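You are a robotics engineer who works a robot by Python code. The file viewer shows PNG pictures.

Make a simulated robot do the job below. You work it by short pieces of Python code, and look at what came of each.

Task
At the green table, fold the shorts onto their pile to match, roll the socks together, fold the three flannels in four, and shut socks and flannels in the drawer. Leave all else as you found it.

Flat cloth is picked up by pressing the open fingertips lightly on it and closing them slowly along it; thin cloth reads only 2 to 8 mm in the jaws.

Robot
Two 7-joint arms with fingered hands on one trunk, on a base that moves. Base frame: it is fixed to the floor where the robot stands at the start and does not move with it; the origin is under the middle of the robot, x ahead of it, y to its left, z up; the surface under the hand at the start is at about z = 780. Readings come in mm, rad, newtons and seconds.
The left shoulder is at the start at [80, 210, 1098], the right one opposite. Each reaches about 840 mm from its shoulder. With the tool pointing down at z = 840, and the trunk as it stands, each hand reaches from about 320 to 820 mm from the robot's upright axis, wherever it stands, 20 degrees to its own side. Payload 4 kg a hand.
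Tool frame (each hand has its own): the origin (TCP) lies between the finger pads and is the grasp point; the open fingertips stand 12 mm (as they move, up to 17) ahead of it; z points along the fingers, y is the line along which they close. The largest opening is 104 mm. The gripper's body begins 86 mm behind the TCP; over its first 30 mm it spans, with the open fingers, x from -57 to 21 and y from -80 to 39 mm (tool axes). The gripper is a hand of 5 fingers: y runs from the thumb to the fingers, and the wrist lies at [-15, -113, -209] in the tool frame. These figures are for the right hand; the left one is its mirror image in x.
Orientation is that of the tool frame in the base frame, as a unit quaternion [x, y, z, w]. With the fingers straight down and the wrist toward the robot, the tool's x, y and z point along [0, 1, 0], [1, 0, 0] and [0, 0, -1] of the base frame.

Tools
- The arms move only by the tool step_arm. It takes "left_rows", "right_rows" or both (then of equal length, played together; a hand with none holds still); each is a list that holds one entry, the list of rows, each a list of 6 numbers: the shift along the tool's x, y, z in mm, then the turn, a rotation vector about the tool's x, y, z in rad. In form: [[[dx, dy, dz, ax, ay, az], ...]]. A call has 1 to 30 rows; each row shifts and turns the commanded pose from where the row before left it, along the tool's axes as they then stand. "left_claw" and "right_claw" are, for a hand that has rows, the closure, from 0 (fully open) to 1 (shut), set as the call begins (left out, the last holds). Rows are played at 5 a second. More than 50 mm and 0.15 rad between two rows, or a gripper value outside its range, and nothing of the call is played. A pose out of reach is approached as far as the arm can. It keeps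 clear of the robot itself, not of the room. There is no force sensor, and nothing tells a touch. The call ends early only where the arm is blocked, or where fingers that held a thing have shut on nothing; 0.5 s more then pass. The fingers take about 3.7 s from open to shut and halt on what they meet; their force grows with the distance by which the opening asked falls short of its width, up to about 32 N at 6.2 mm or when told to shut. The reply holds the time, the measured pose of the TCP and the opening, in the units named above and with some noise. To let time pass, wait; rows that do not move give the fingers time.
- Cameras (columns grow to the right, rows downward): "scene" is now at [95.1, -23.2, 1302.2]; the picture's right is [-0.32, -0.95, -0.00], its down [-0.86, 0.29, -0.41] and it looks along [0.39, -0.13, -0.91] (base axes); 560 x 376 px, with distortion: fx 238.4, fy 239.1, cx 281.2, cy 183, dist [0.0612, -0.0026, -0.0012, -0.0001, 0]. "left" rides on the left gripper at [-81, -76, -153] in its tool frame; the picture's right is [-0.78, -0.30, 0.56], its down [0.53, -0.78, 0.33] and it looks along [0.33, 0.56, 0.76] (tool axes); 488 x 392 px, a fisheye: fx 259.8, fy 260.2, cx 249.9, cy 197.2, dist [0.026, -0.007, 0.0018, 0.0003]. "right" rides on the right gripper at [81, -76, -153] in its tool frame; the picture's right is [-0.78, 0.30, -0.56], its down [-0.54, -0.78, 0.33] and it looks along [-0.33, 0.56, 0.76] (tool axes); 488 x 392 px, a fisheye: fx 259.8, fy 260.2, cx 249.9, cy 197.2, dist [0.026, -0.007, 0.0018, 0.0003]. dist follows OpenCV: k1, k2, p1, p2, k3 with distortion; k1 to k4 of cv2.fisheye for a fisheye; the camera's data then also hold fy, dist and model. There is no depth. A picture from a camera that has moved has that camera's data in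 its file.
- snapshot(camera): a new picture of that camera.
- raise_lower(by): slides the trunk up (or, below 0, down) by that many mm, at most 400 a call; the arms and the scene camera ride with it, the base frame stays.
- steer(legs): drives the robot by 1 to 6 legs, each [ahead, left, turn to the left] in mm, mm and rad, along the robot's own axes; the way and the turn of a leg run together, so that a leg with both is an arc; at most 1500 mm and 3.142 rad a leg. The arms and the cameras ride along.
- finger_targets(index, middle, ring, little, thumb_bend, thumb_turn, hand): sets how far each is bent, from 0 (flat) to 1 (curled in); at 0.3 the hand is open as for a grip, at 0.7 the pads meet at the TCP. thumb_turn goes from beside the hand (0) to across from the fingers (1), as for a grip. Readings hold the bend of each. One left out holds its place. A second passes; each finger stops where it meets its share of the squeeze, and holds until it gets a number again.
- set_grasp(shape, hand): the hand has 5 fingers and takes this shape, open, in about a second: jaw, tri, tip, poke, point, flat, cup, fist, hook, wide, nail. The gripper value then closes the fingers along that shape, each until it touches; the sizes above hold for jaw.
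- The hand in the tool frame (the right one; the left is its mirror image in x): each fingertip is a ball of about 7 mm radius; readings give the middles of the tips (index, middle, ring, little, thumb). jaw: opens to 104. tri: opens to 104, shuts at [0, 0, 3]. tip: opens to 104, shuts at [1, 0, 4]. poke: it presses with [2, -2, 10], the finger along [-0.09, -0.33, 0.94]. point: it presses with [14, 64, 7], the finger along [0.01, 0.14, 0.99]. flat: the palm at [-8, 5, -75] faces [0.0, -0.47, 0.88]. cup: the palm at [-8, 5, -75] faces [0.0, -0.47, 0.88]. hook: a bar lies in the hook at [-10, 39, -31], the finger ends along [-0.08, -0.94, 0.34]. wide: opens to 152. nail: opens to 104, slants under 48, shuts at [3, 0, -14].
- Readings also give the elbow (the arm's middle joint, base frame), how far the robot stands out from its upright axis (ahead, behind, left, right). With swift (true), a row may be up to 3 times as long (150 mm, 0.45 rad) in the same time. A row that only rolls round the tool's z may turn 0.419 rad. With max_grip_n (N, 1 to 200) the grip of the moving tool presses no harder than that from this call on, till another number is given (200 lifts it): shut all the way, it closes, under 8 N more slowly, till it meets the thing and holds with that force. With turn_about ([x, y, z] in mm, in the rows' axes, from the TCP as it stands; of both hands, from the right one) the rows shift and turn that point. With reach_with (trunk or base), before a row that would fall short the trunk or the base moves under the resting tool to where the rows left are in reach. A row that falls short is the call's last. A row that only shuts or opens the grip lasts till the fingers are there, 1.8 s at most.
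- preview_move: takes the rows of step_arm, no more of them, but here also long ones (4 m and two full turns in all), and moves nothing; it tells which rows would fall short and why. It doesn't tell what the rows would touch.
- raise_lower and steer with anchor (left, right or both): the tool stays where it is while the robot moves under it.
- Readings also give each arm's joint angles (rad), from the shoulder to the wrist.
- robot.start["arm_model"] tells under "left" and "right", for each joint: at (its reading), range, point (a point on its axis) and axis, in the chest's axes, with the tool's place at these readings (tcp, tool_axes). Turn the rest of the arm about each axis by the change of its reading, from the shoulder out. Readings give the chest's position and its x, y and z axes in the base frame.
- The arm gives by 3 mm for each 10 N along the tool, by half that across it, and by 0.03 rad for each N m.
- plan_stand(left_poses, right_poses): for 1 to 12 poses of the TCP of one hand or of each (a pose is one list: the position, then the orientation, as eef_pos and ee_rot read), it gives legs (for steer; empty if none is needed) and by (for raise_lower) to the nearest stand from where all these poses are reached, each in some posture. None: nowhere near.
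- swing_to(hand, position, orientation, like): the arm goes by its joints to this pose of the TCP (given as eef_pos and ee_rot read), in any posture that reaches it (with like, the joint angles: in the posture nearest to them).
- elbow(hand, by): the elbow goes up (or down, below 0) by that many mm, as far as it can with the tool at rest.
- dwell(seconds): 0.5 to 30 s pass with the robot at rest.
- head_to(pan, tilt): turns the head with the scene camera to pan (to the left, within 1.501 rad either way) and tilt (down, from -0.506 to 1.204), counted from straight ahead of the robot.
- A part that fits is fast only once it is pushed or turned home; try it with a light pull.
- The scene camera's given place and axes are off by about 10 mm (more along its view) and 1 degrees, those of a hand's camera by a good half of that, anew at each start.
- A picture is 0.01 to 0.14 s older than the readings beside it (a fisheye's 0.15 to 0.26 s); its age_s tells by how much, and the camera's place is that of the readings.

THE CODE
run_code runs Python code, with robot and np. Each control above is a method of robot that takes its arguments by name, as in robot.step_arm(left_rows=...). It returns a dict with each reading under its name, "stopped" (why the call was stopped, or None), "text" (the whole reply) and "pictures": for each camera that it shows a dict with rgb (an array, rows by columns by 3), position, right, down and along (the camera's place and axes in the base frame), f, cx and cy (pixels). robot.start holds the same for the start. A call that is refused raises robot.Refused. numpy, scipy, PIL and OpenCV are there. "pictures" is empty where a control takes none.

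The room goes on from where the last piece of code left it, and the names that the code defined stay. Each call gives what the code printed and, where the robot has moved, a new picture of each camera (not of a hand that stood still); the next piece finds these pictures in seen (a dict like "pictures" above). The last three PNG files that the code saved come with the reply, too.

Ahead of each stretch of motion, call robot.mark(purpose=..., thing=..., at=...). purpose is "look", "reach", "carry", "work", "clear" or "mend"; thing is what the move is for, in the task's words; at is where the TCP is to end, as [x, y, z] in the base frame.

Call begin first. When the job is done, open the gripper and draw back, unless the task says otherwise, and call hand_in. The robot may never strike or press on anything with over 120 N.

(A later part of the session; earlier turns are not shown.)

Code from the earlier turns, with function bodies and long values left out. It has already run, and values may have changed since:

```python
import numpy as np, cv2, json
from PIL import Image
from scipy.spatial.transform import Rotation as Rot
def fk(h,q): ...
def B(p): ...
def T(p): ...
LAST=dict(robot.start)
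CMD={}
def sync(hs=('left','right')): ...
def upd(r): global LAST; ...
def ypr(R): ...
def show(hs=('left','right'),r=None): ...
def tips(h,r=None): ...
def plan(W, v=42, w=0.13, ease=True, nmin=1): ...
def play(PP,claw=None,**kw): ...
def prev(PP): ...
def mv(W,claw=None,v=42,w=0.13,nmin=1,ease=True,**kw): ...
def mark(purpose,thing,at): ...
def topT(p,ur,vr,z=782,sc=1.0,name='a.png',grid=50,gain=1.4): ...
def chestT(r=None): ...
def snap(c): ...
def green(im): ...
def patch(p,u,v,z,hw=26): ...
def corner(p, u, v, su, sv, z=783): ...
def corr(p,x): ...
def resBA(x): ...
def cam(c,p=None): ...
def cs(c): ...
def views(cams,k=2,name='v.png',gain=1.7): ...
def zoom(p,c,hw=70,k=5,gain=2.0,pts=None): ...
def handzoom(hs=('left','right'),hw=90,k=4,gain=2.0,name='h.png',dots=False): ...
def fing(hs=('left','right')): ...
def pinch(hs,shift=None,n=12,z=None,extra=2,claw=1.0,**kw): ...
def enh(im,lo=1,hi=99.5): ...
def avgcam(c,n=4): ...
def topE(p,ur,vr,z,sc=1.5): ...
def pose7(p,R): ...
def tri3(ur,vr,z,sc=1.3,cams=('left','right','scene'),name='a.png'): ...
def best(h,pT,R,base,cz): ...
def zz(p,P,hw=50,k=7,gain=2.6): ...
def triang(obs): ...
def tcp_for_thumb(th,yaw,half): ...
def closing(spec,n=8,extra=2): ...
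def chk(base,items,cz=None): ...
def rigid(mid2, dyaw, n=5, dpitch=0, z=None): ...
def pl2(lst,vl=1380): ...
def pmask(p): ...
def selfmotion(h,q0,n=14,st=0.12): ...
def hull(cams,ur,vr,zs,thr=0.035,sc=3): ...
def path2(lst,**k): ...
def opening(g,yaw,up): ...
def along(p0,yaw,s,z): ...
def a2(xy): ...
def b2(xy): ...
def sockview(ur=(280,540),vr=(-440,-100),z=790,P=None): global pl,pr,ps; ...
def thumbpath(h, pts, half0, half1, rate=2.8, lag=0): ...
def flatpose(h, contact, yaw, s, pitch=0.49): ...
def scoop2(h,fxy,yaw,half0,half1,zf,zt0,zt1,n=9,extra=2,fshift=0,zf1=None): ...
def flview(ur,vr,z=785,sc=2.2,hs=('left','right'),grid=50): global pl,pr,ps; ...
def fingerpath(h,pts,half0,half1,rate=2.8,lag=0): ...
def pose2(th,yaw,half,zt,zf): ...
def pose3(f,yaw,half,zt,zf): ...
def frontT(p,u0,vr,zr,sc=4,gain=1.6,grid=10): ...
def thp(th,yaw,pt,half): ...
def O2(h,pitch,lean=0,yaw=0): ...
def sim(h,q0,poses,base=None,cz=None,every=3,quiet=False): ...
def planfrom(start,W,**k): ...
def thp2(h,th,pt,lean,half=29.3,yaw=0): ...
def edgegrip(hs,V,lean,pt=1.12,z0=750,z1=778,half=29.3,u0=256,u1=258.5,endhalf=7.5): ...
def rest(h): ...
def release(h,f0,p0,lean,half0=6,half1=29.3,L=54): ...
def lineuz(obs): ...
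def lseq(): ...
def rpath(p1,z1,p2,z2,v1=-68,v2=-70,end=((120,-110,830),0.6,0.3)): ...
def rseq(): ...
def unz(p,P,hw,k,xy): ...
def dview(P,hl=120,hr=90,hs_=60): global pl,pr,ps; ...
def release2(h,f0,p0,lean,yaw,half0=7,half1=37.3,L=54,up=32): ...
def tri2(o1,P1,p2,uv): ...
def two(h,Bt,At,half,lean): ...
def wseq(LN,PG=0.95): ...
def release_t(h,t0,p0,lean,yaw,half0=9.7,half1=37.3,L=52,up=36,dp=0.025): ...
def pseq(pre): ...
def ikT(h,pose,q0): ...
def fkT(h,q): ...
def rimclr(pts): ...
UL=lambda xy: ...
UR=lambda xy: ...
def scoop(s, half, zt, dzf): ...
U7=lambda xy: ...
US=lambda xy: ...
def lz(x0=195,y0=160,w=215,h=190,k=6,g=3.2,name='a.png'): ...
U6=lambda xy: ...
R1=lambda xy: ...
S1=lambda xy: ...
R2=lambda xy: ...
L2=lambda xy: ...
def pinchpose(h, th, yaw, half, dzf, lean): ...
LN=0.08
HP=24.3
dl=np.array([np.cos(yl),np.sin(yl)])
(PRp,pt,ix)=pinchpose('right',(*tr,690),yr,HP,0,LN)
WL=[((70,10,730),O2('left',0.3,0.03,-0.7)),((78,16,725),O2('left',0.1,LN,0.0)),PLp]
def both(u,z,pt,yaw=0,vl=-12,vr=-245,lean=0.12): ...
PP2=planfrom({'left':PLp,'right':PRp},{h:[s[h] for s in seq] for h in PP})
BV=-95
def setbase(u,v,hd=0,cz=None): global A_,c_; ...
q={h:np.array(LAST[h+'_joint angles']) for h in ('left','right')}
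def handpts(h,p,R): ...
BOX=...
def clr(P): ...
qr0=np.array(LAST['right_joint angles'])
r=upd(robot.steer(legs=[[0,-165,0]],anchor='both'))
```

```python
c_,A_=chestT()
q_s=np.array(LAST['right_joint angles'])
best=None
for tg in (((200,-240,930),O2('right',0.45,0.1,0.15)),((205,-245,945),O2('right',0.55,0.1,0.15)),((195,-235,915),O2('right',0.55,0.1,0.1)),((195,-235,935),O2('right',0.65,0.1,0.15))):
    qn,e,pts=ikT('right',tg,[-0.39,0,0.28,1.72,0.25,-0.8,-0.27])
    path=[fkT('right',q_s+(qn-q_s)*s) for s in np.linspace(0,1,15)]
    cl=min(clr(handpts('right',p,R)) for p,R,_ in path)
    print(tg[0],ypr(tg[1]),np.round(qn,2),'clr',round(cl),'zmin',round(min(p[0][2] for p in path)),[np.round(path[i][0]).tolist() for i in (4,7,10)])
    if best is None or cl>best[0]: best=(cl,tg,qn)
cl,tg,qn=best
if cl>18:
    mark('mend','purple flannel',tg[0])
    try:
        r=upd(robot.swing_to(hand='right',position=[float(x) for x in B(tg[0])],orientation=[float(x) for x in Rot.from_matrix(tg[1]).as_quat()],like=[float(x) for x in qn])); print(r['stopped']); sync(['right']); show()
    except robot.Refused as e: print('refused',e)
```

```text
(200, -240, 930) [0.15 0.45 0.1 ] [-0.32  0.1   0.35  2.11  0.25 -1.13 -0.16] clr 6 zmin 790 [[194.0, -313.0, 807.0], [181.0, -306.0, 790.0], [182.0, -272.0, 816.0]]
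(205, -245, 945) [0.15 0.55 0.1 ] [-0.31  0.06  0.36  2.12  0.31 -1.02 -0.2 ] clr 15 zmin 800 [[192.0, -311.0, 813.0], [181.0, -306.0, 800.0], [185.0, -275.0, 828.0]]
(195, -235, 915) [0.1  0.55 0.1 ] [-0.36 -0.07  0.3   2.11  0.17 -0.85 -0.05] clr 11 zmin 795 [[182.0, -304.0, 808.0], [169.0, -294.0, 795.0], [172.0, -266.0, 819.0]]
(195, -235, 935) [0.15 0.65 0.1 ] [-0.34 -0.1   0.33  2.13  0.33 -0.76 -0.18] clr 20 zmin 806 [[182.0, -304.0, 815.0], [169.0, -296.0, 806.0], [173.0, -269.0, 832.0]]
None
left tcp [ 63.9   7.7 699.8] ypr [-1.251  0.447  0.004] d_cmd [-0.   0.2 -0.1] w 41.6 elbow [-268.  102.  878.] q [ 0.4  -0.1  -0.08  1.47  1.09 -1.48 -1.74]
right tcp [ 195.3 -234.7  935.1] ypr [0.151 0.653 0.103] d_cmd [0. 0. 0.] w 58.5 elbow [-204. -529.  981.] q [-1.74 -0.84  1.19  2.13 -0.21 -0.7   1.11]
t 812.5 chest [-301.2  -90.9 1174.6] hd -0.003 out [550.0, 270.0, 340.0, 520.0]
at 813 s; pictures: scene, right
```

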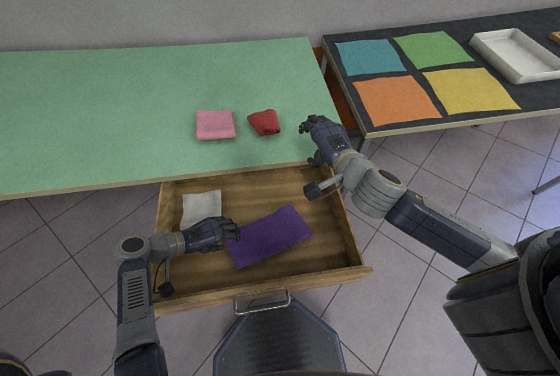

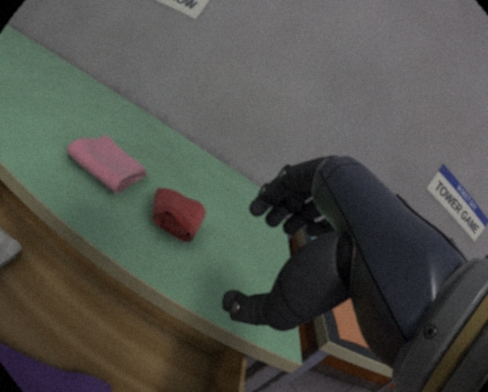

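```python
c_,A_=chestT()
WR=[((175,-220,850),O2('right',0.35,0.1,0.25)),((155,-205,765),O2('right',0.08,LN,0.35)),PRp]
PP=plan({'left':WL,'right':WR})
for h in PP:
    qq,m,e=sim(h,LAST[h+'_joint angles'],PP[h],every=4); print(m,e)
    print(sim(h,qq,PP2[h],every=3)[1:])
for l in selfmotion('right',np.array(LAST['right_joint angles']),n=10,st=0.25)[1]: print(l)
```

```text
left 3 [ 69.   9. 728.] [ 0.4  -0.31 -0.16  1.79  0.91 -1.13 -1.35] el [-326.   80.  895.] e 0.0 m 0.78
   left 7 [ 74.  13. 729.] [ 0.52 -0.47 -0.43  1.92  0.37 -0.79 -0.69] el [-358.   52.  915.] e 0.1 m 0.65
   left 11 [ 79.  18. 714.] [ 0.97 -0.64 -0.83  1.87 -0.35 -0.72 -0.04] el [-343.  -28.  943.] e 0.0 m 0.51
   left 13 [ 81.  19. 693.] [ 1.14 -0.73 -0.9   1.78 -0.56 -0.65  0.11] el [-324.  -64.  960.] e 0.0 m 0.42
0.42 0.1
   left 2 [132. -10. 764.] [ 1.21 -0.65 -1.15  1.86 -0.5  -0.78  0.03] el [-307.  -50.  942.] e 0.0 m 0.5
   left 5 [175. -12. 873.] [ 1.48 -0.57 -1.55  2.02 -0.38 -1.05 -0.13] el [-257.  -40.  923.] e 0.1 m 0.39
   left 8 [121. -12. 819.] [ 1.06 -0.53 -1.13  2.05 -0.28 -0.96 -0.11] el [-317.   -9.  920.] e 0.0 m 0.51
   left 11 [101. -12. 735.] [ 1.   -0.51 -0.98  1.87 -0.24 -0.88 -0.11] el [-322.   -3.  919.] e 0.2 m 0.64
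   left 14 [160. -12. 665.] [ 1.78 -0.35 -1.73  1.43 -0.23 -0.99  0.  ] el [-222.   19.  891.] e 0.1 m 0.09
(np.float64(0.09), np.float64(0.2))
   right 3 [ 179. -223.  869.] [-1.82 -0.89  1.18  2.04  0.06 -0.72  0.97] el [-183. -535.  992.] e 0.0 m 0.05
   right 7 [ 164. -211.  808.] [-1.84 -0.68  1.27  1.91  0.33 -0.85  0.53] el [-192. -491.  945.] e 0.1 m 0.03
   right 11 [ 151. -203.  734.] [-1.83 -0.43  1.36  1.72  0.38 -0.92  0.2 ] el [-209. -430.  905.] e 0.0 m 0.03
   right 13 [ 147. -201.  693.] [-1.84 -0.4   1.33  1.6   0.37 -0.84  0.16] el [-211. -422.  901.] e 0.0 m 0.03
0.03 0.2
   right 2 [ 140. -243.  764.] [-1.47 -0.46  1.12  1.88  0.3  -0.89  0.31] el [-256. -438.  910.] e 0.0 m 0.4
   right 5 [ 172. -245.  873.] [-1.77 -0.27  1.58  2.08  0.16 -1.16  0.31] el [-228. -381.  886.] e 0.0 m 0.1
   right 8 [ 121. -245.  819.] [-1.3  -0.44  0.94  2.11  0.04 -1.04  0.59] el [-276. -430.  909.] e 0.0 m 0.46
   right 11 [ 101. -245.  735.] [-1.29 -0.48  0.83  1.91  0.05 -0.93  0.66] el [-280. -440.  915.] e 0.2 m 0.57
   right 14 [ 160. -245.  665.] [-1.84 -0.04  1.77  1.49  0.1  -1.03  0.11] el [-220. -392.  889.] e 33.1 m 0.03
(np.float64(0.03), np.float64(33.1))
([-222.0, -505.0, 956.0], [-1.67, -0.73, 1.21, 2.14, -0.13, -0.68, 0.91], 0)
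([-237.0, -479.0, 934.0], [-1.61, -0.61, 1.23, 2.14, -0.04, -0.67, 0.72], 0)
([-249.0, -449.0, 915.0], [-1.53, -0.5, 1.23, 2.14, 0.04, -0.67, 0.53], 0)
([-259.0, -418.0, 901.0], [-1.44, -0.39, 1.21, 2.14, 0.13, -0.68, 0.34], 0)
([-265.0, -387.0, 890.0], [-1.32, -0.29, 1.15, 2.14, 0.19, -0.7, 0.18], 0)
([-269.0, -361.0, 884.0], [-1.17, -0.22, 1.06, 2.14, 0.25, -0.72, 0.05], 0)
([-271.0, -343.0, 881.0], [-1.0, -0.17, 0.92, 2.14, 0.28, -0.73, -0.04], 0)
([-272.0, -331.0, 880.0], [-0.82, -0.14, 0.76, 2.14, 0.3, -0.74, -0.09], 0)
([-272.0, -321.0, 879.0], [-0.64, -0.12, 0.6, 2.14, 0.31, -0.75, -0.14], 0)
([-273.0, -314.0, 879.0], [-0.45, -0.11, 0.43, 2.14, 0.32, -0.76, -0.17], 0)
at 813 s; pictures: none, as the robot has not moved
```

```python
mark('mend','purple flannel',PRp[0])
r=upd(robot.elbow(hand='right',by=-105)); print(r['stopped']); show(('right',)); sync(['right'])
PP=plan({'left':WL,'right':WR})
ok=True
for h in PP:
    qq,m,e=sim(h,LAST[h+'_joint angles'],PP[h],every=7); print(m,e)
    res=sim(h,qq,PP2[h],every=5); print(res[1:])
print(prev(PP))
```

```text
None
right tcp [ 195.2 -233.4  935.1] ypr [0.145 0.651 0.104] d_cmd [-0.   1.3  0. ] w 58.5 elbow [-271. -339.  880.] q [-0.93 -0.16  0.85  2.14  0.27 -0.74 -0.04]
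t 814.5 chest [-301.4  -90.2 1174.8] hd -0.003 out [550.0, 270.0, 340.0, 300.0]
   left 6 [ 73.  12. 729.] [ 0.46 -0.44 -0.34  1.9   0.54 -0.85 -0.87] el [-355.   63.  911.] e 0.1 m 0.67
   left 13 [ 81.  19. 693.] [ 1.14 -0.73 -0.9   1.77 -0.56 -0.65  0.11] el [-324.  -64.  960.] e 0.0 m 0.42
0.42 0.1
   left 4 [162. -12. 837.] [ 1.36 -0.58 -1.4   1.97 -0.42 -0.96 -0.07] el [-278.  -39.  926.] e 0.1 m 0.51
   left 9 [ 94. -12. 789.] [ 0.93 -0.6  -0.95  2.04 -0.26 -0.88 -0.14] el [-344.  -12.  934.] e 0.1 m 0.53
   left 14 [160. -12. 665.] [ 1.78 -0.35 -1.73  1.43 -0.23 -0.99  0.  ] el [-222.   19.  892.] e 0.1 m 0.09
(np.float64(0.09), np.float64(0.2))
   right 6 [ 168. -214.  822.] [-0.97 -0.07  0.9   1.94  0.32 -1.03 -0.21] el [-255. -317.  877.] e 0.0 m 0.62
   right 13 [ 147. -201.  693.] [-1.   -0.02  0.88  1.6   0.29 -0.97 -0.31] el [-248. -308.  876.] e 0.0 m 0.87
0.45 0.3
   right 4 [ 156. -246.  837.] [-0.94 -0.1   0.89  2.04  0.19 -1.11  0.03] el [-262. -325.  878.] e 0.0 m 0.53
   right 9 [  94. -245.  789.] [-1.   -0.45  0.65  2.09  0.   -0.96  0.53] el [-313. -414.  912.] e 0.0 m 0.47
   right 14 [ 160. -245.  665.] [-1.05  0.15  1.13  1.47  0.02 -1.05 -0.08] el [-221. -258.  877.] e 0.0 m 0.82
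(np.float64(0.46), np.float64(0.2))
every row is in reach
True
at 814 s; pictures: scene
```

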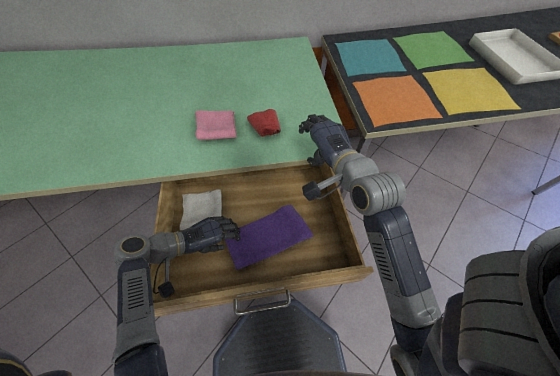

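```python
play(PP,{'left':1-34/104,'right':1-34/104})
show(); fing()
for h in ('left','right'): print(np.round(tips(h)[[0,1,2,4]],1).tolist())
pl=avgcam('left'); pr=avgcam('right'); ps=avgcam('scene')
topT(pl,(-20,200),(-120,100),z=650,sc=3.5,name='a.png',grid=25,gain=2.8)
topT(pr,(30,250),(-300,-80),z=650,sc=3.5,name='b.png',grid=25,gain=2.8)
```

```text
left tcp [ 80.3  19.4 693.7] ypr [ 0.325  0.015 -0.077] d_cmd [-0.3  0.2  0.4] w 33.8 elbow [-339.   50.  907.] q [ 0.65 -0.42 -0.81  1.78 -0.6  -0.87  0.61]
right tcp [ 146.2 -202.5  692.6] ypr [0.374 0.015 0.081] d_cmd [-1.  -1.5 -0.7] w 32.5 elbow [-249. -311.  876.] q [-0.97 -0.03  0.84  1.6   0.29 -0.96 -0.31]
t 818.2 chest [-301.6  -90.6 1174.8] hd -0.003 out [520.0, 270.0, 300.0, 300.0]
left bend [0.57, 0.57, 0.57, 0.57, 0.57, 1.0] tips(tool) [[-6.6, 23.7, 4.3], [10.9, 23.7, 4.2], [-0.3, -25.2, 3.1]] tipz [690.3 689.  691.8 690.3]
right bend [0.57, 0.57, 0.57, 0.57, 0.57, 1.0] tips(tool) [[5.8, 25.1, 3.5], [-10.9, 23.7, 4.7], [0.2, -24.7, 2.6]] tipz [689.9 687.4 691.  689.7]
[[105.1, 20.5, 690.3], [99.5, 37.0, 689.0], [95.4, 53.6, 691.8], [56.7, 10.9, 690.3]]
[[167.4, -187.7, 689.9], [172.1, -203.6, 687.4], [179.8, -219.9, 691.0], [123.1, -211.1, 689.7]]
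at 818 s; pictures: scene, right, left, a.png, b.png
```

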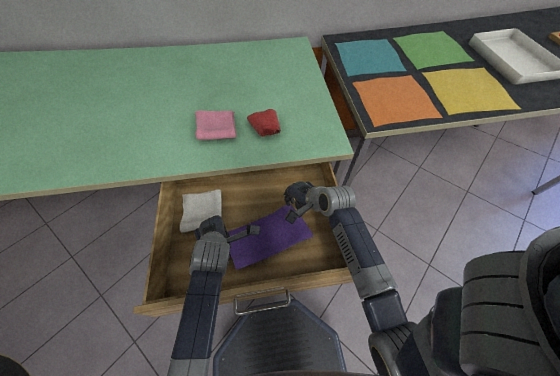

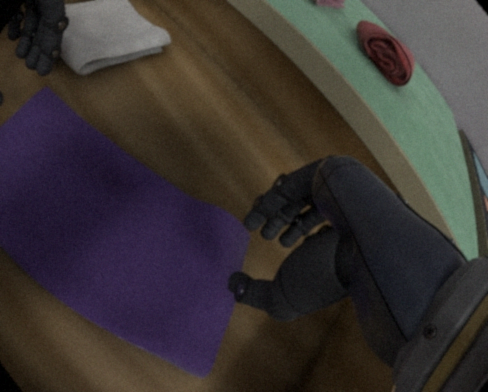

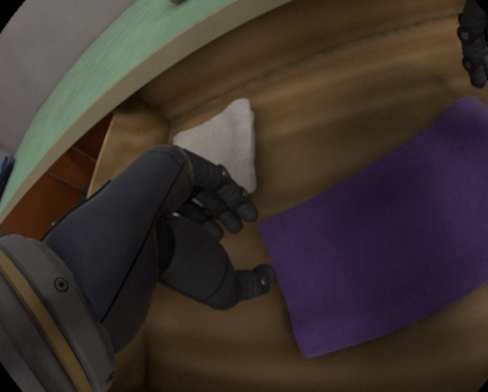

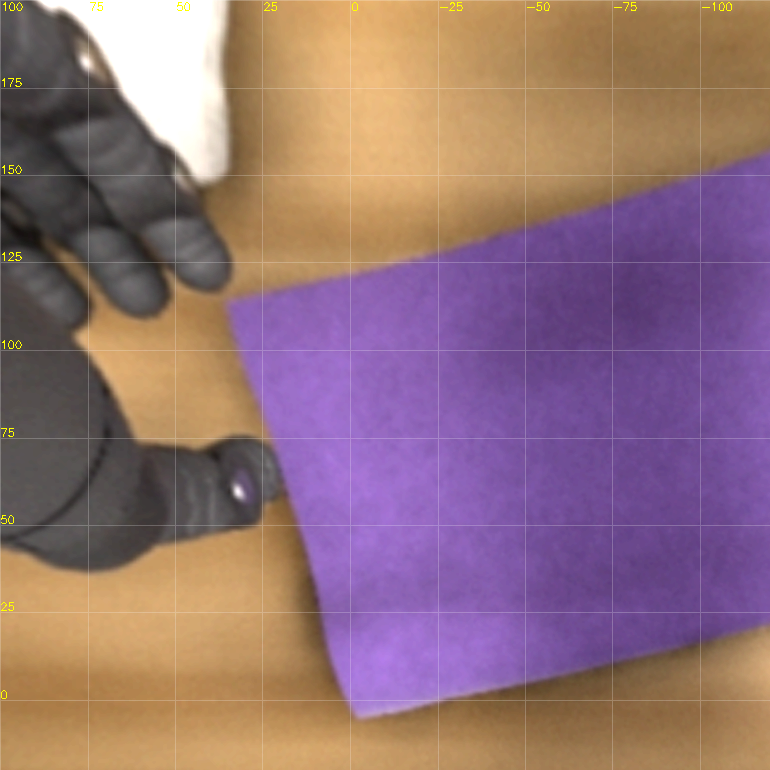

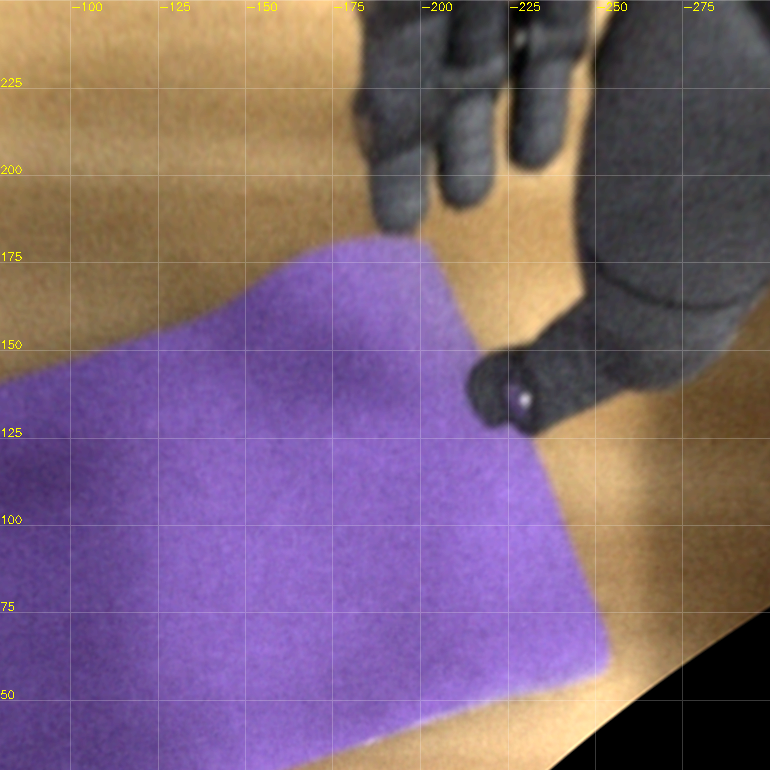

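```python
pl=avgcam('left',8); pr=avgcam('right',8)
a=zz(pr,(145,-190,655),75,6,3.4); b=zz(pl,(160,-165,655),45,10,3.4)
Image.fromarray(np.hstack([a,b])).save('a.png')
for z in (650,660,670):
    print(z,np.round(T(pr['position'])),np.round(T(pl['position'])))
    break
```

```text
650 [  48. -164.  852.] [ 27. -69. 850.]
at 818 s; pictures: a.png
```

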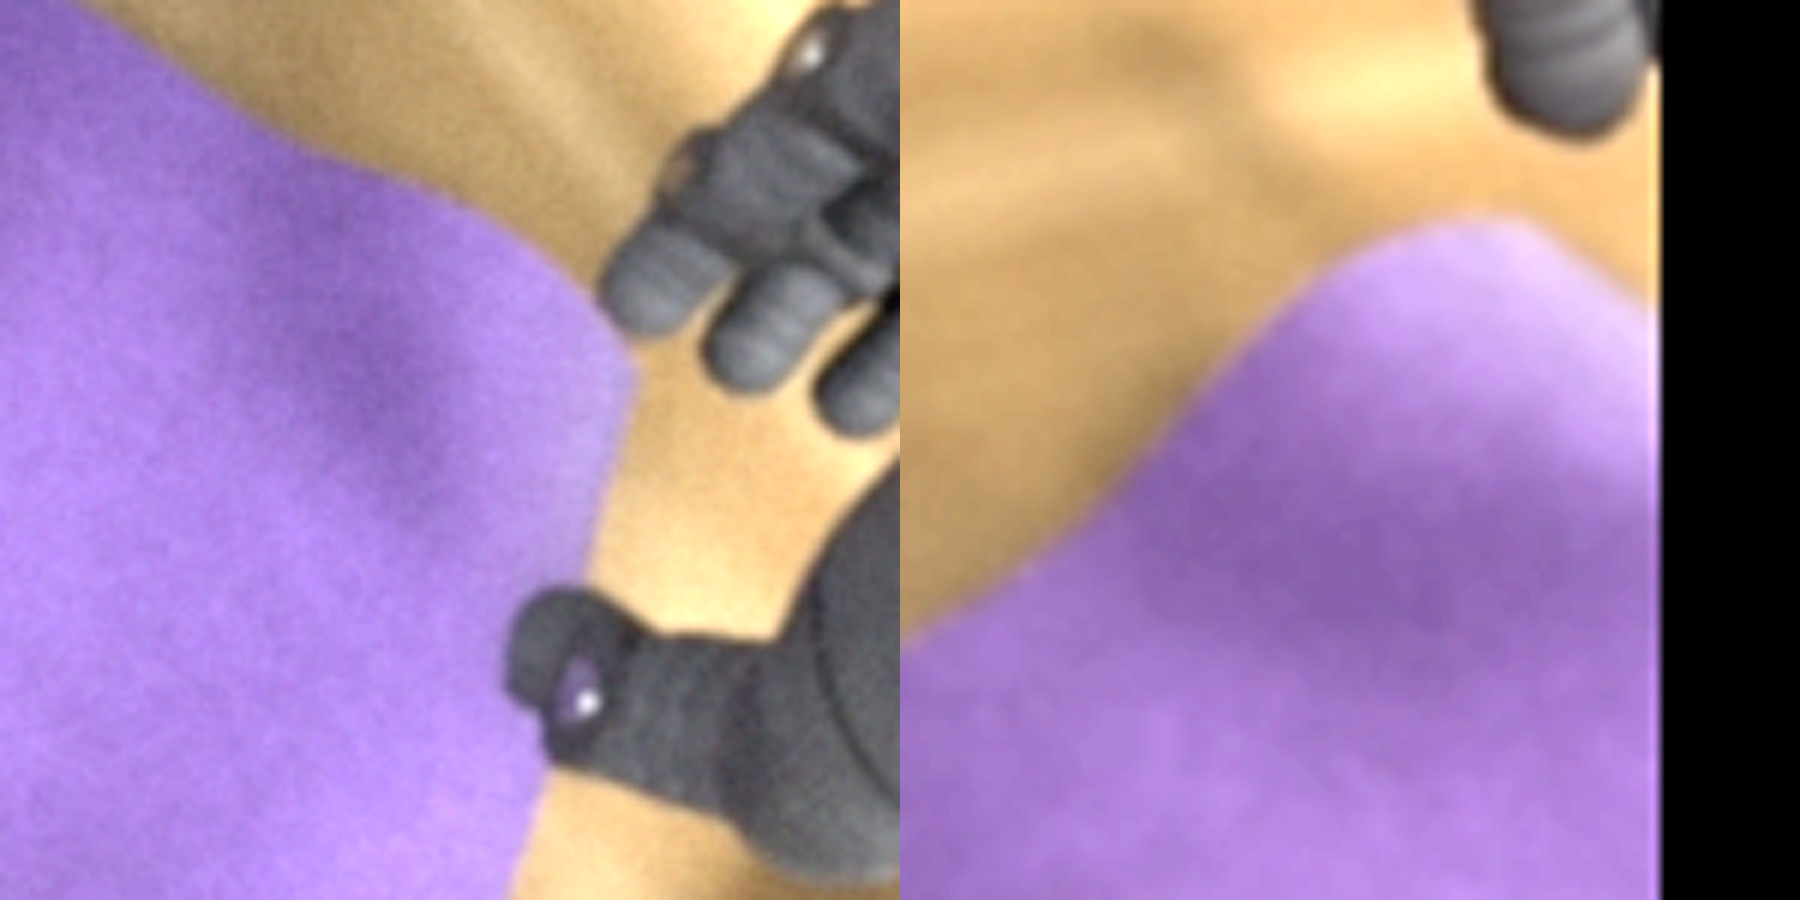

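```python
tl=np.array([57.5,10.0]); yl=0.32; tr=np.array([130.5,-216.5]); yr=0.42; LR=0.02; HR=23.9
PL1,_,ixl=pinchpose('left',(*tl,653.2),yl,HP,0,LN); PR1,_,ixr=pinchpose('right',(*tr,653.2),yr,HR,0,LR); print(ixl,ixr)
up=lambda P,dz:(P[0]+[0,0,dz],P[1])
mv({'left':[up(PL1,14),PL1],'right':[up(PR1,16),PR1]},v=8)
show(); fing()
pl=avgcam('left'); pr=avgcam('right')
Image.fromarray(np.hstack([zz(pl,(80,15,655),75,6,3.2),zz(pr,(150,-200,655),75,6,3.4)])).save('a.png')
```

```text
[105.61187695  19.33205744 653.2       ] [ 171.61930846 -191.32218295  653.2       ]
left tcp [ 81.1  18.6 657.9] ypr [ 0.325  0.016 -0.079] d_cmd [0.3 0.6 1.4] w 34.3 elbow [-335.   51.  905.] q [ 0.65 -0.41 -0.78  1.66 -0.62 -0.76  0.67]
right tcp [ 152.2 -208.5  656.8] ypr [0.422 0.022 0.018] d_cmd [-0.4 -1.8  0.1] w 32.5 elbow [-247. -308.  875.] q [-0.96 -0.02  0.84  1.48  0.29 -0.84 -0.42]
t 820.1 chest [-301.8  -90.6 1174.9] hd -0.003 out [520.0, 270.0, 300.0, 300.0]
left bend [0.57, 0.57, 0.57, 0.57, 0.57, 1.0] tips(tool) [[-6.6, 23.7, 4.3], [10.9, 23.7, 4.2], [-0.3, -25.2, 3.1]] tipz [654.5 653.2 656.  654.4]
right bend [0.57, 0.57, 0.57, 0.57, 0.57, 1.0] tips(tool) [[5.8, 25.1, 3.5], [-10.9, 23.7, 4.7], [-0.7, -23.9, 3.3]] tipz [653.9 652.4 657.1 653. ]
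at 820 s; pictures: scene, right, left, a.png
```

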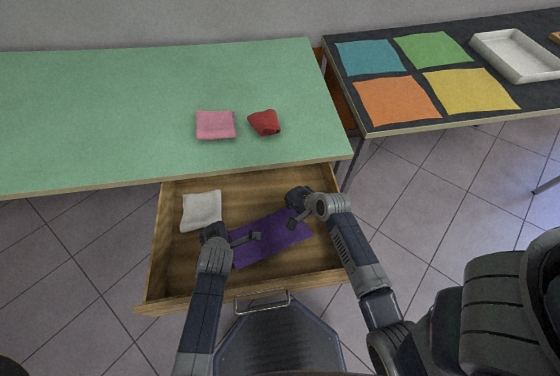

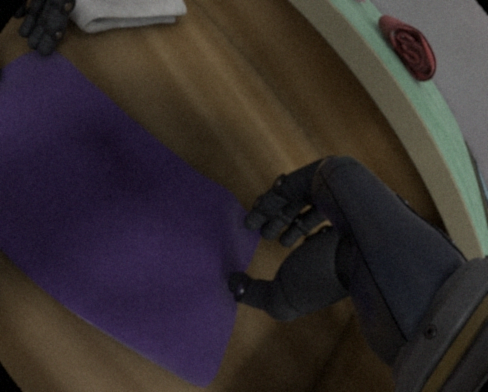

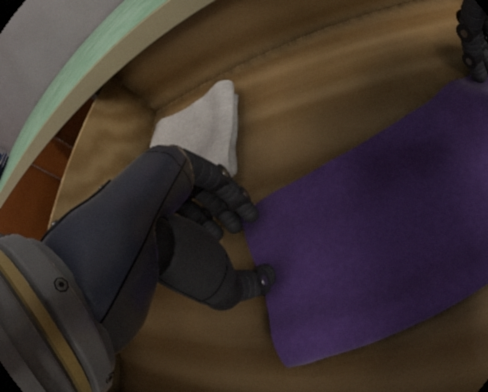

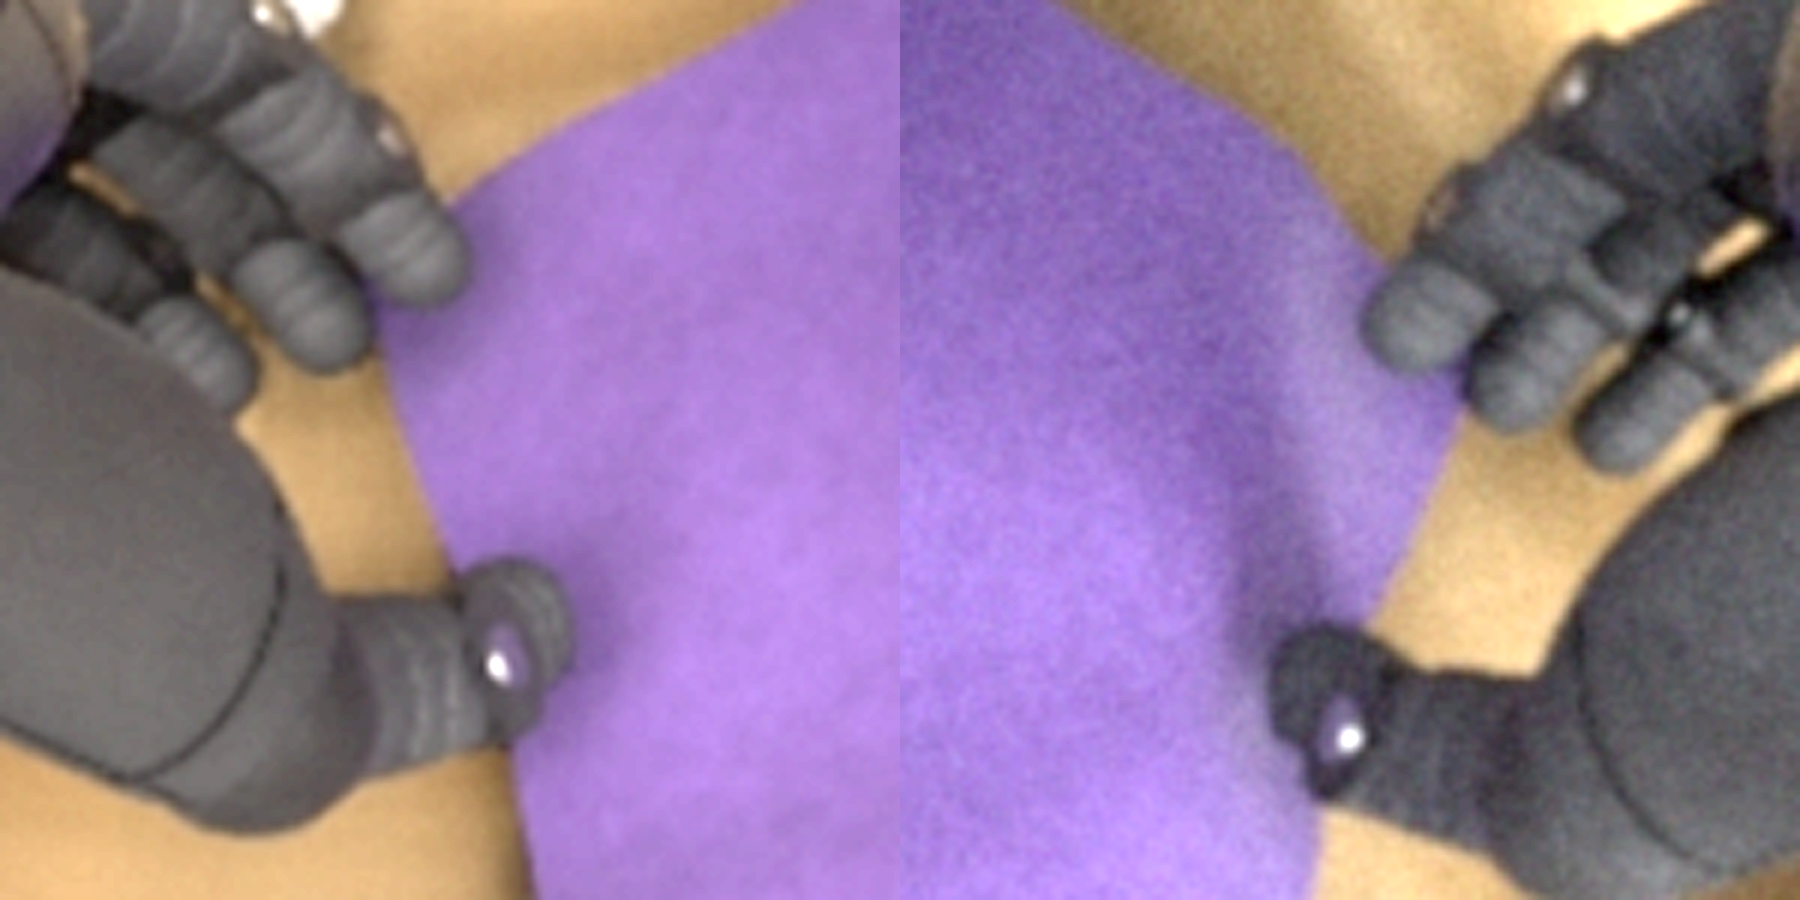

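```python
PL1=up(PL1,-0.8); PR1=up(PR1,-1.3)
rows={'left':[],'right':[]}
for i in range(9):
    s=min(14,2.8*(i+0.5))
    rows['left'].append((B(PL1[0]-np.array([*dl,0])*s*0.6),PL1[1])); rows['right'].append((B(PR1[0]),PR1[1]))
play(rows,{'left':1,'right':1})
show(); fing()
W={h:[(T(CMD[h][0])+[-4,0,32],None)] for h in rows}
mv(W,v=10)
show(); fing()
pl=avgcam('left'); pr=avgcam('right')
Image.fromarray(np.hstack([zz(pl,(80,15,670),75,6,3.2),zz(pr,(150,-200,670),75,6,3.4)])).save('a.png')
Image.fromarray(np.hstack([zz(pr,(80,15,670),50,9,3.4),zz(pl,(150,-190,670),50,9,3.4)])).save('b.png')
```

```text
left tcp [ 72.8  16.1 658.3] ypr [ 0.325  0.017 -0.08 ] d_cmd [-0.   0.7  2.6] w 0.0 elbow [-343.   47.  910.] q [ 0.64 -0.44 -0.77  1.67 -0.64 -0.75  0.67]
right tcp [ 151.4 -208.6  655.9] ypr [0.422 0.022 0.018] d_cmd [-1.2 -1.9  0.5] w 0.0 elbow [-247. -308.  875.] q [-0.96 -0.02  0.84  1.48  0.29 -0.84 -0.42]
t 822.4 chest [-302.5  -90.7 1174.9] hd -0.003 out [500.0, 270.0, 300.0, 300.0]
left bend [0.65, 0.74, 0.72, 0.72, 0.72, 1.0] tips(tool) [[-7.3, 10.1, 6.1], [10.1, -5.4, 0.1], [-0.3, -4.6, 1.7]] tipz [653.  657.3 655.3 656.6]
right bend [0.68, 0.71, 0.72, 0.72, 0.7, 1.0] tips(tool) [[5.8, 3.3, 4.7], [-12.5, 1.3, 3.5], [0.1, -10.5, 4.1]] tipz [651.4 652.2 654.8 651.6]
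left tcp [ 68.9  15.6 687.5] ypr [ 0.325  0.013 -0.079] d_cmd [ 0.1  0.2 -0.2] w 0.0 elbow [-350.   51.  912.] q [ 0.6  -0.45 -0.77  1.78 -0.62 -0.84  0.65]
right tcp [ 148.4 -208.2  687.1] ypr [0.422 0.023 0.016] d_cmd [-0.3 -1.6 -0.3] w 0.0 elbow [-251. -313.  876.] q [-0.96 -0.04  0.82  1.59  0.27 -0.93 -0.37]
t 824.2 chest [-301.5  -90.6 1175.2] hd -0.003 out [500.0, 270.0, 300.0, 300.0]
left bend [0.63, 0.74, 0.72, 0.72, 0.72, 1.0] tips(tool) [[-7.3, 10.1, 6.1], [10.1, -6.8, 1.0], [-1.4, -4.1, 1.8]] tipz [682.1 685.6 684.6 685.8]
right bend [0.68, 0.71, 0.72, 0.72, 0.7, 1.0] tips(tool) [[7.0, 4.2, 5.7], [-11.3, 1.9, 4.2], [1.3, -10.3, 4.5]] tipz [681.6 682.8 686.  682.4]
at 824 s; pictures: scene, right, left, a.png, b.png
```

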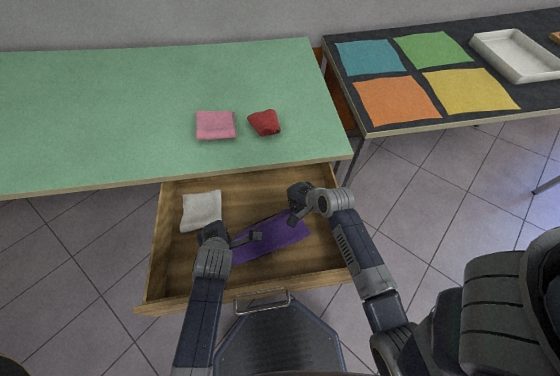

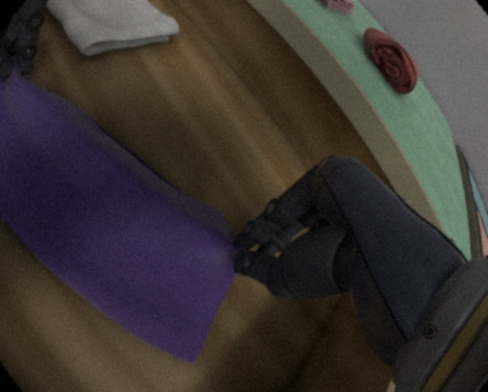

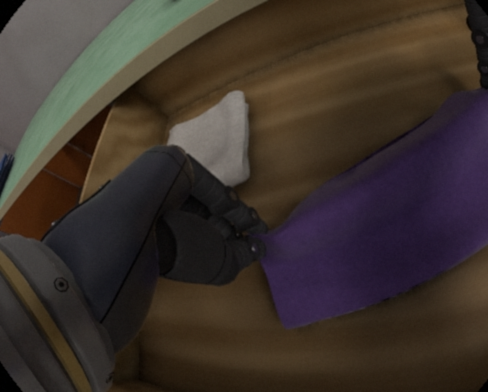

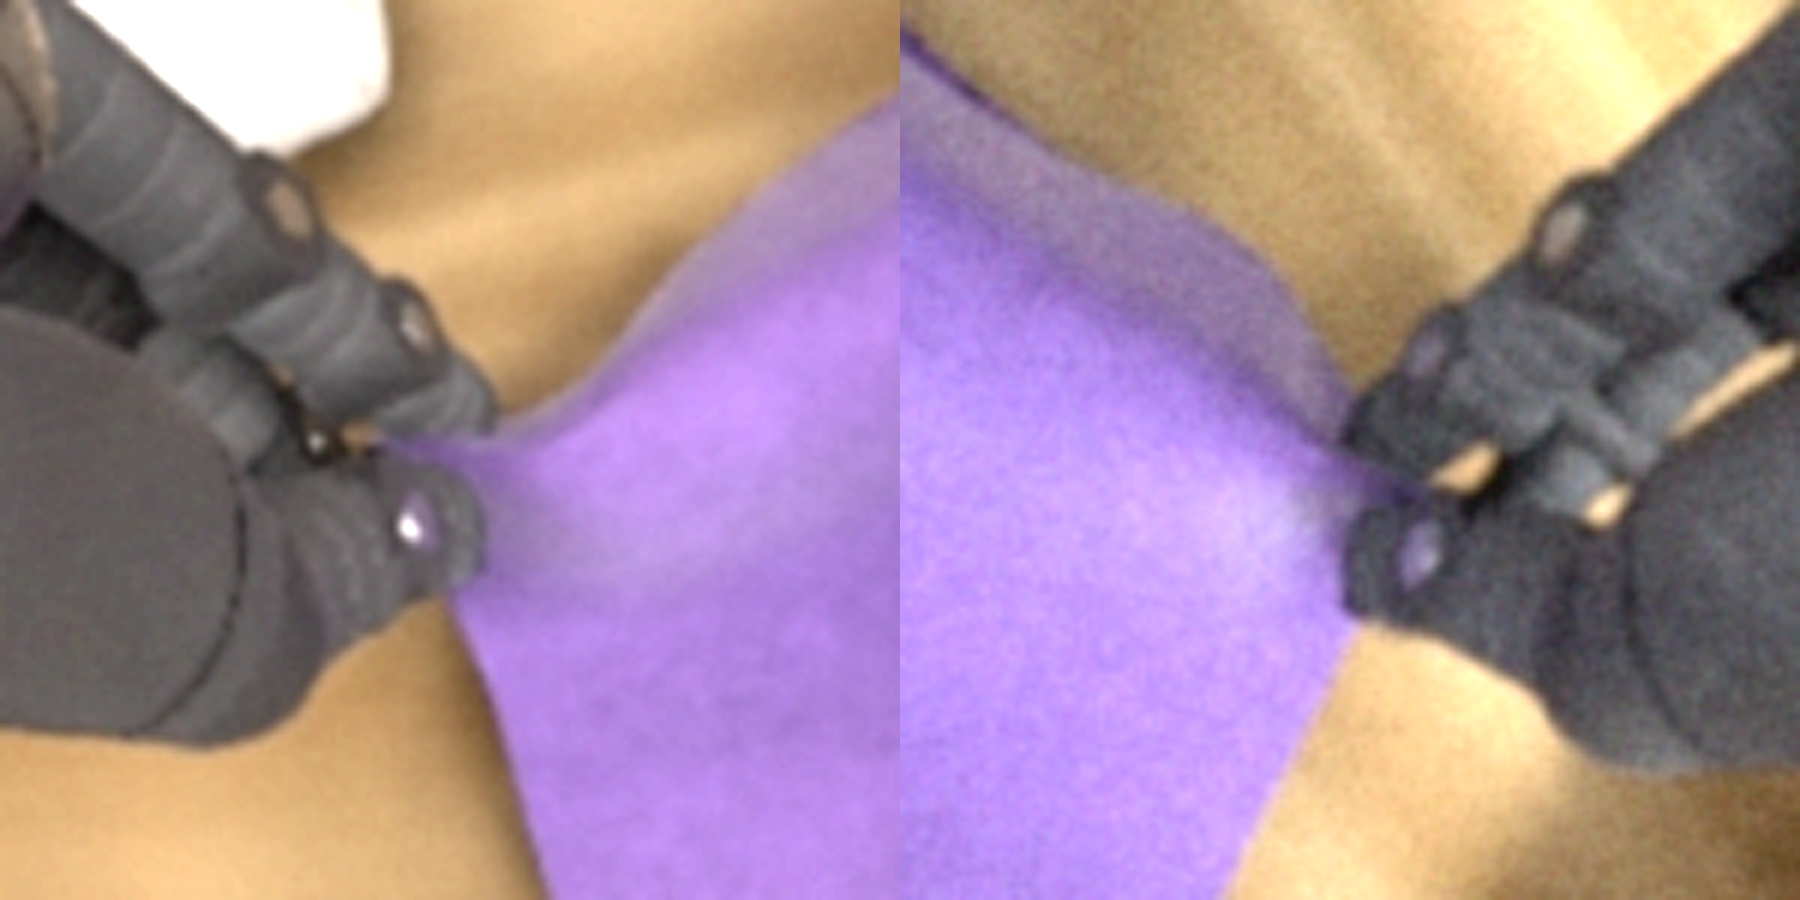

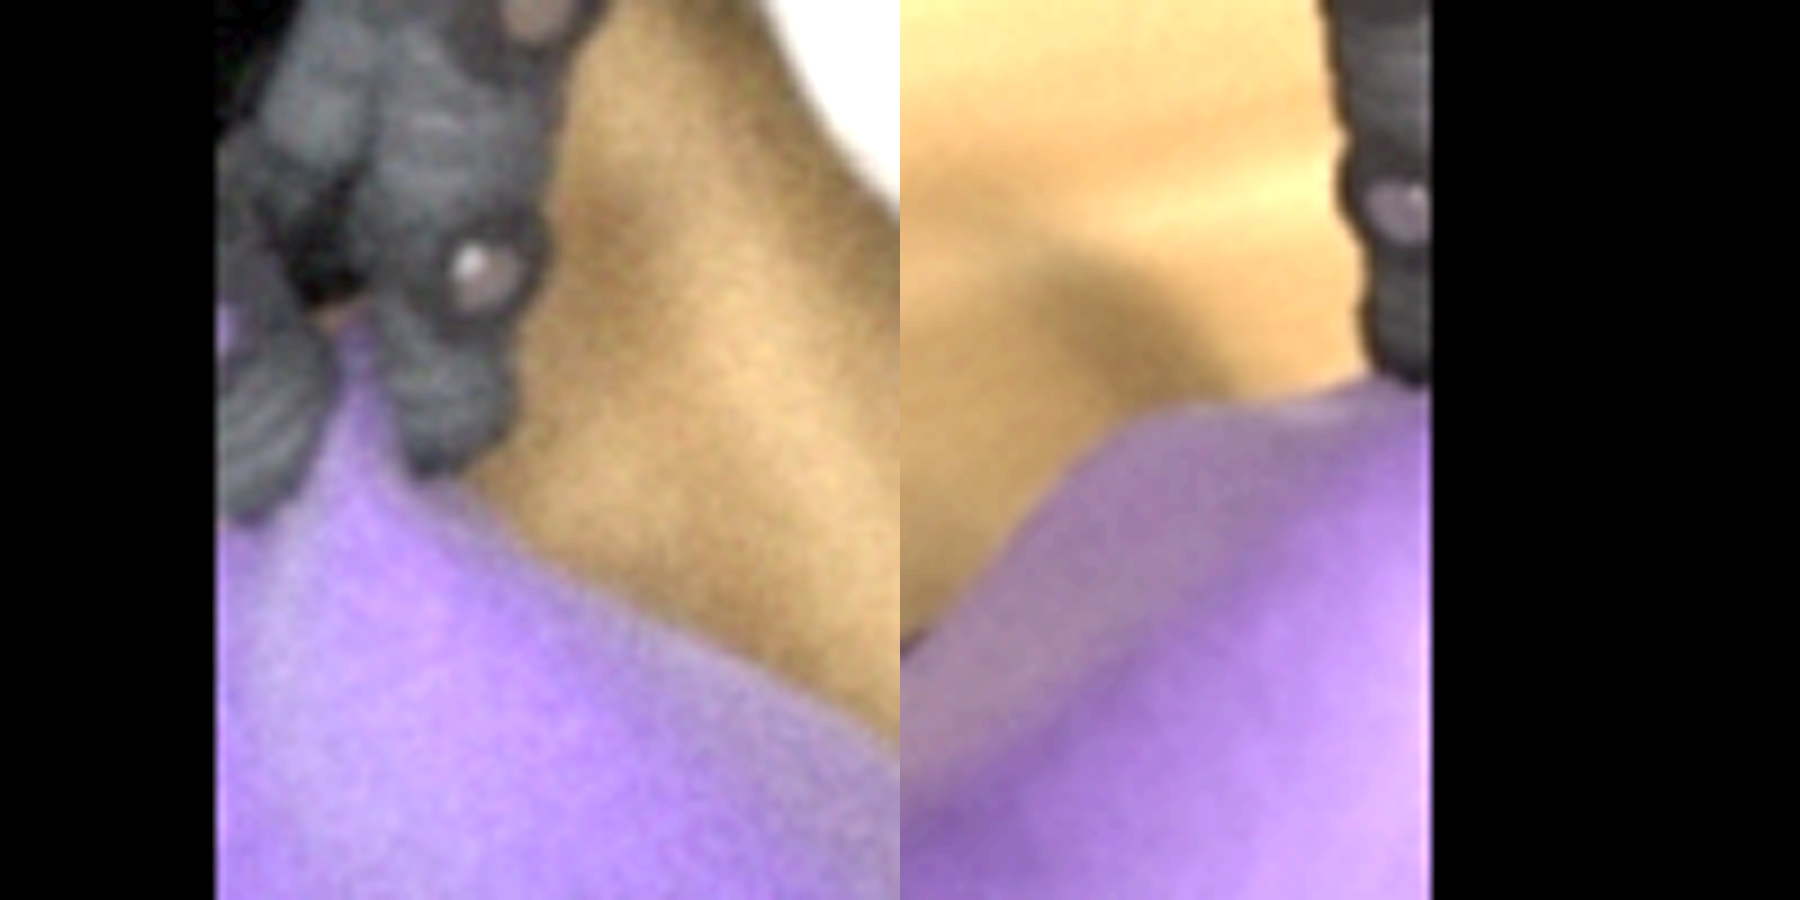

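```python
def both2(uc,vc,z,pt,a=0,sp=233,lean=0.08):
    n=np.array([-np.sin(a),np.cos(a)]); c=np.array([uc,vc])
    return {'left':((*(c+n*sp/2),z),O2('left',pt,lean,a)),'right':((*(c-n*sp/2),z),O2('right',pt,lean,a))}
def run2(seq,**k): return mv({h:[s[h] for s in seq] for h in ('left','right')},**k)
seq=[both2(112,-104,760,0.08,0.24,235),both2(140,-122,835,0.2,0.1),both2(175,-130,895,0.3,0.0)]
mark('mend','purple flannel',seq[-1]['left'][0])
PP=plan({h:[s[h] for s in seq] for h in ('left','right')},v=24); prev(PP)
play(PP); show(); fing()
pl=avgcam('left'); pr=avgcam('right'); ps=avgcam('scene')
Image.fromarray(np.hstack([cv2.resize(np.clip(p['rgb']*2.2,0,255).astype(np.uint8),None,fx=2,fy=2,interpolation=cv2.INTER_CUBIC) for p in (pl,pr)])).save('h.png')
Image.fromarray(zz(ps,(150,-130,740),90,5,1.8)).save('a.png')
```

```text
every row is in reach
left tcp [175.2 -13.5 895.3] ypr [ 0.001  0.304 -0.083] d_cmd [0.2 0.  0.3] w 0.0 elbow [-192.  157.  878.] q [ 0.54  0.18 -1.03  2.07 -0.24 -1.3   0.54]
right tcp [ 175.  -248.   894.8] ypr [0.006 0.297 0.073] d_cmd [ 0.  -1.5 -0.2] w 0.0 elbow [-232. -289.  874.] q [-0.85  0.06  0.77  2.13 -0.02 -1.23  0.06]
t 827.1 chest [-301.1  -90.5 1174.5] hd -0.003 out [510.0, 270.0, 310.0, 300.0]
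left bend [0.62, 0.74, 0.72, 0.72, 0.73, 1.0] tips(tool) [[-7.3, 10.1, 6.1], [10.1, -6.8, 1.0], [-1.4, -4.1, 1.8]] tipz [893.1 891.5 892.4 892.5]
right bend [0.68, 0.71, 0.72, 0.72, 0.7, 1.0] tips(tool) [[7.0, 4.2, 5.7], [-11.4, 3.8, 3.6], [0.1, -8.7, 3.4]] tipz [891.1 891.7 892.  889. ]
at 827 s; pictures: scene, right, left, h.png, a.png
```

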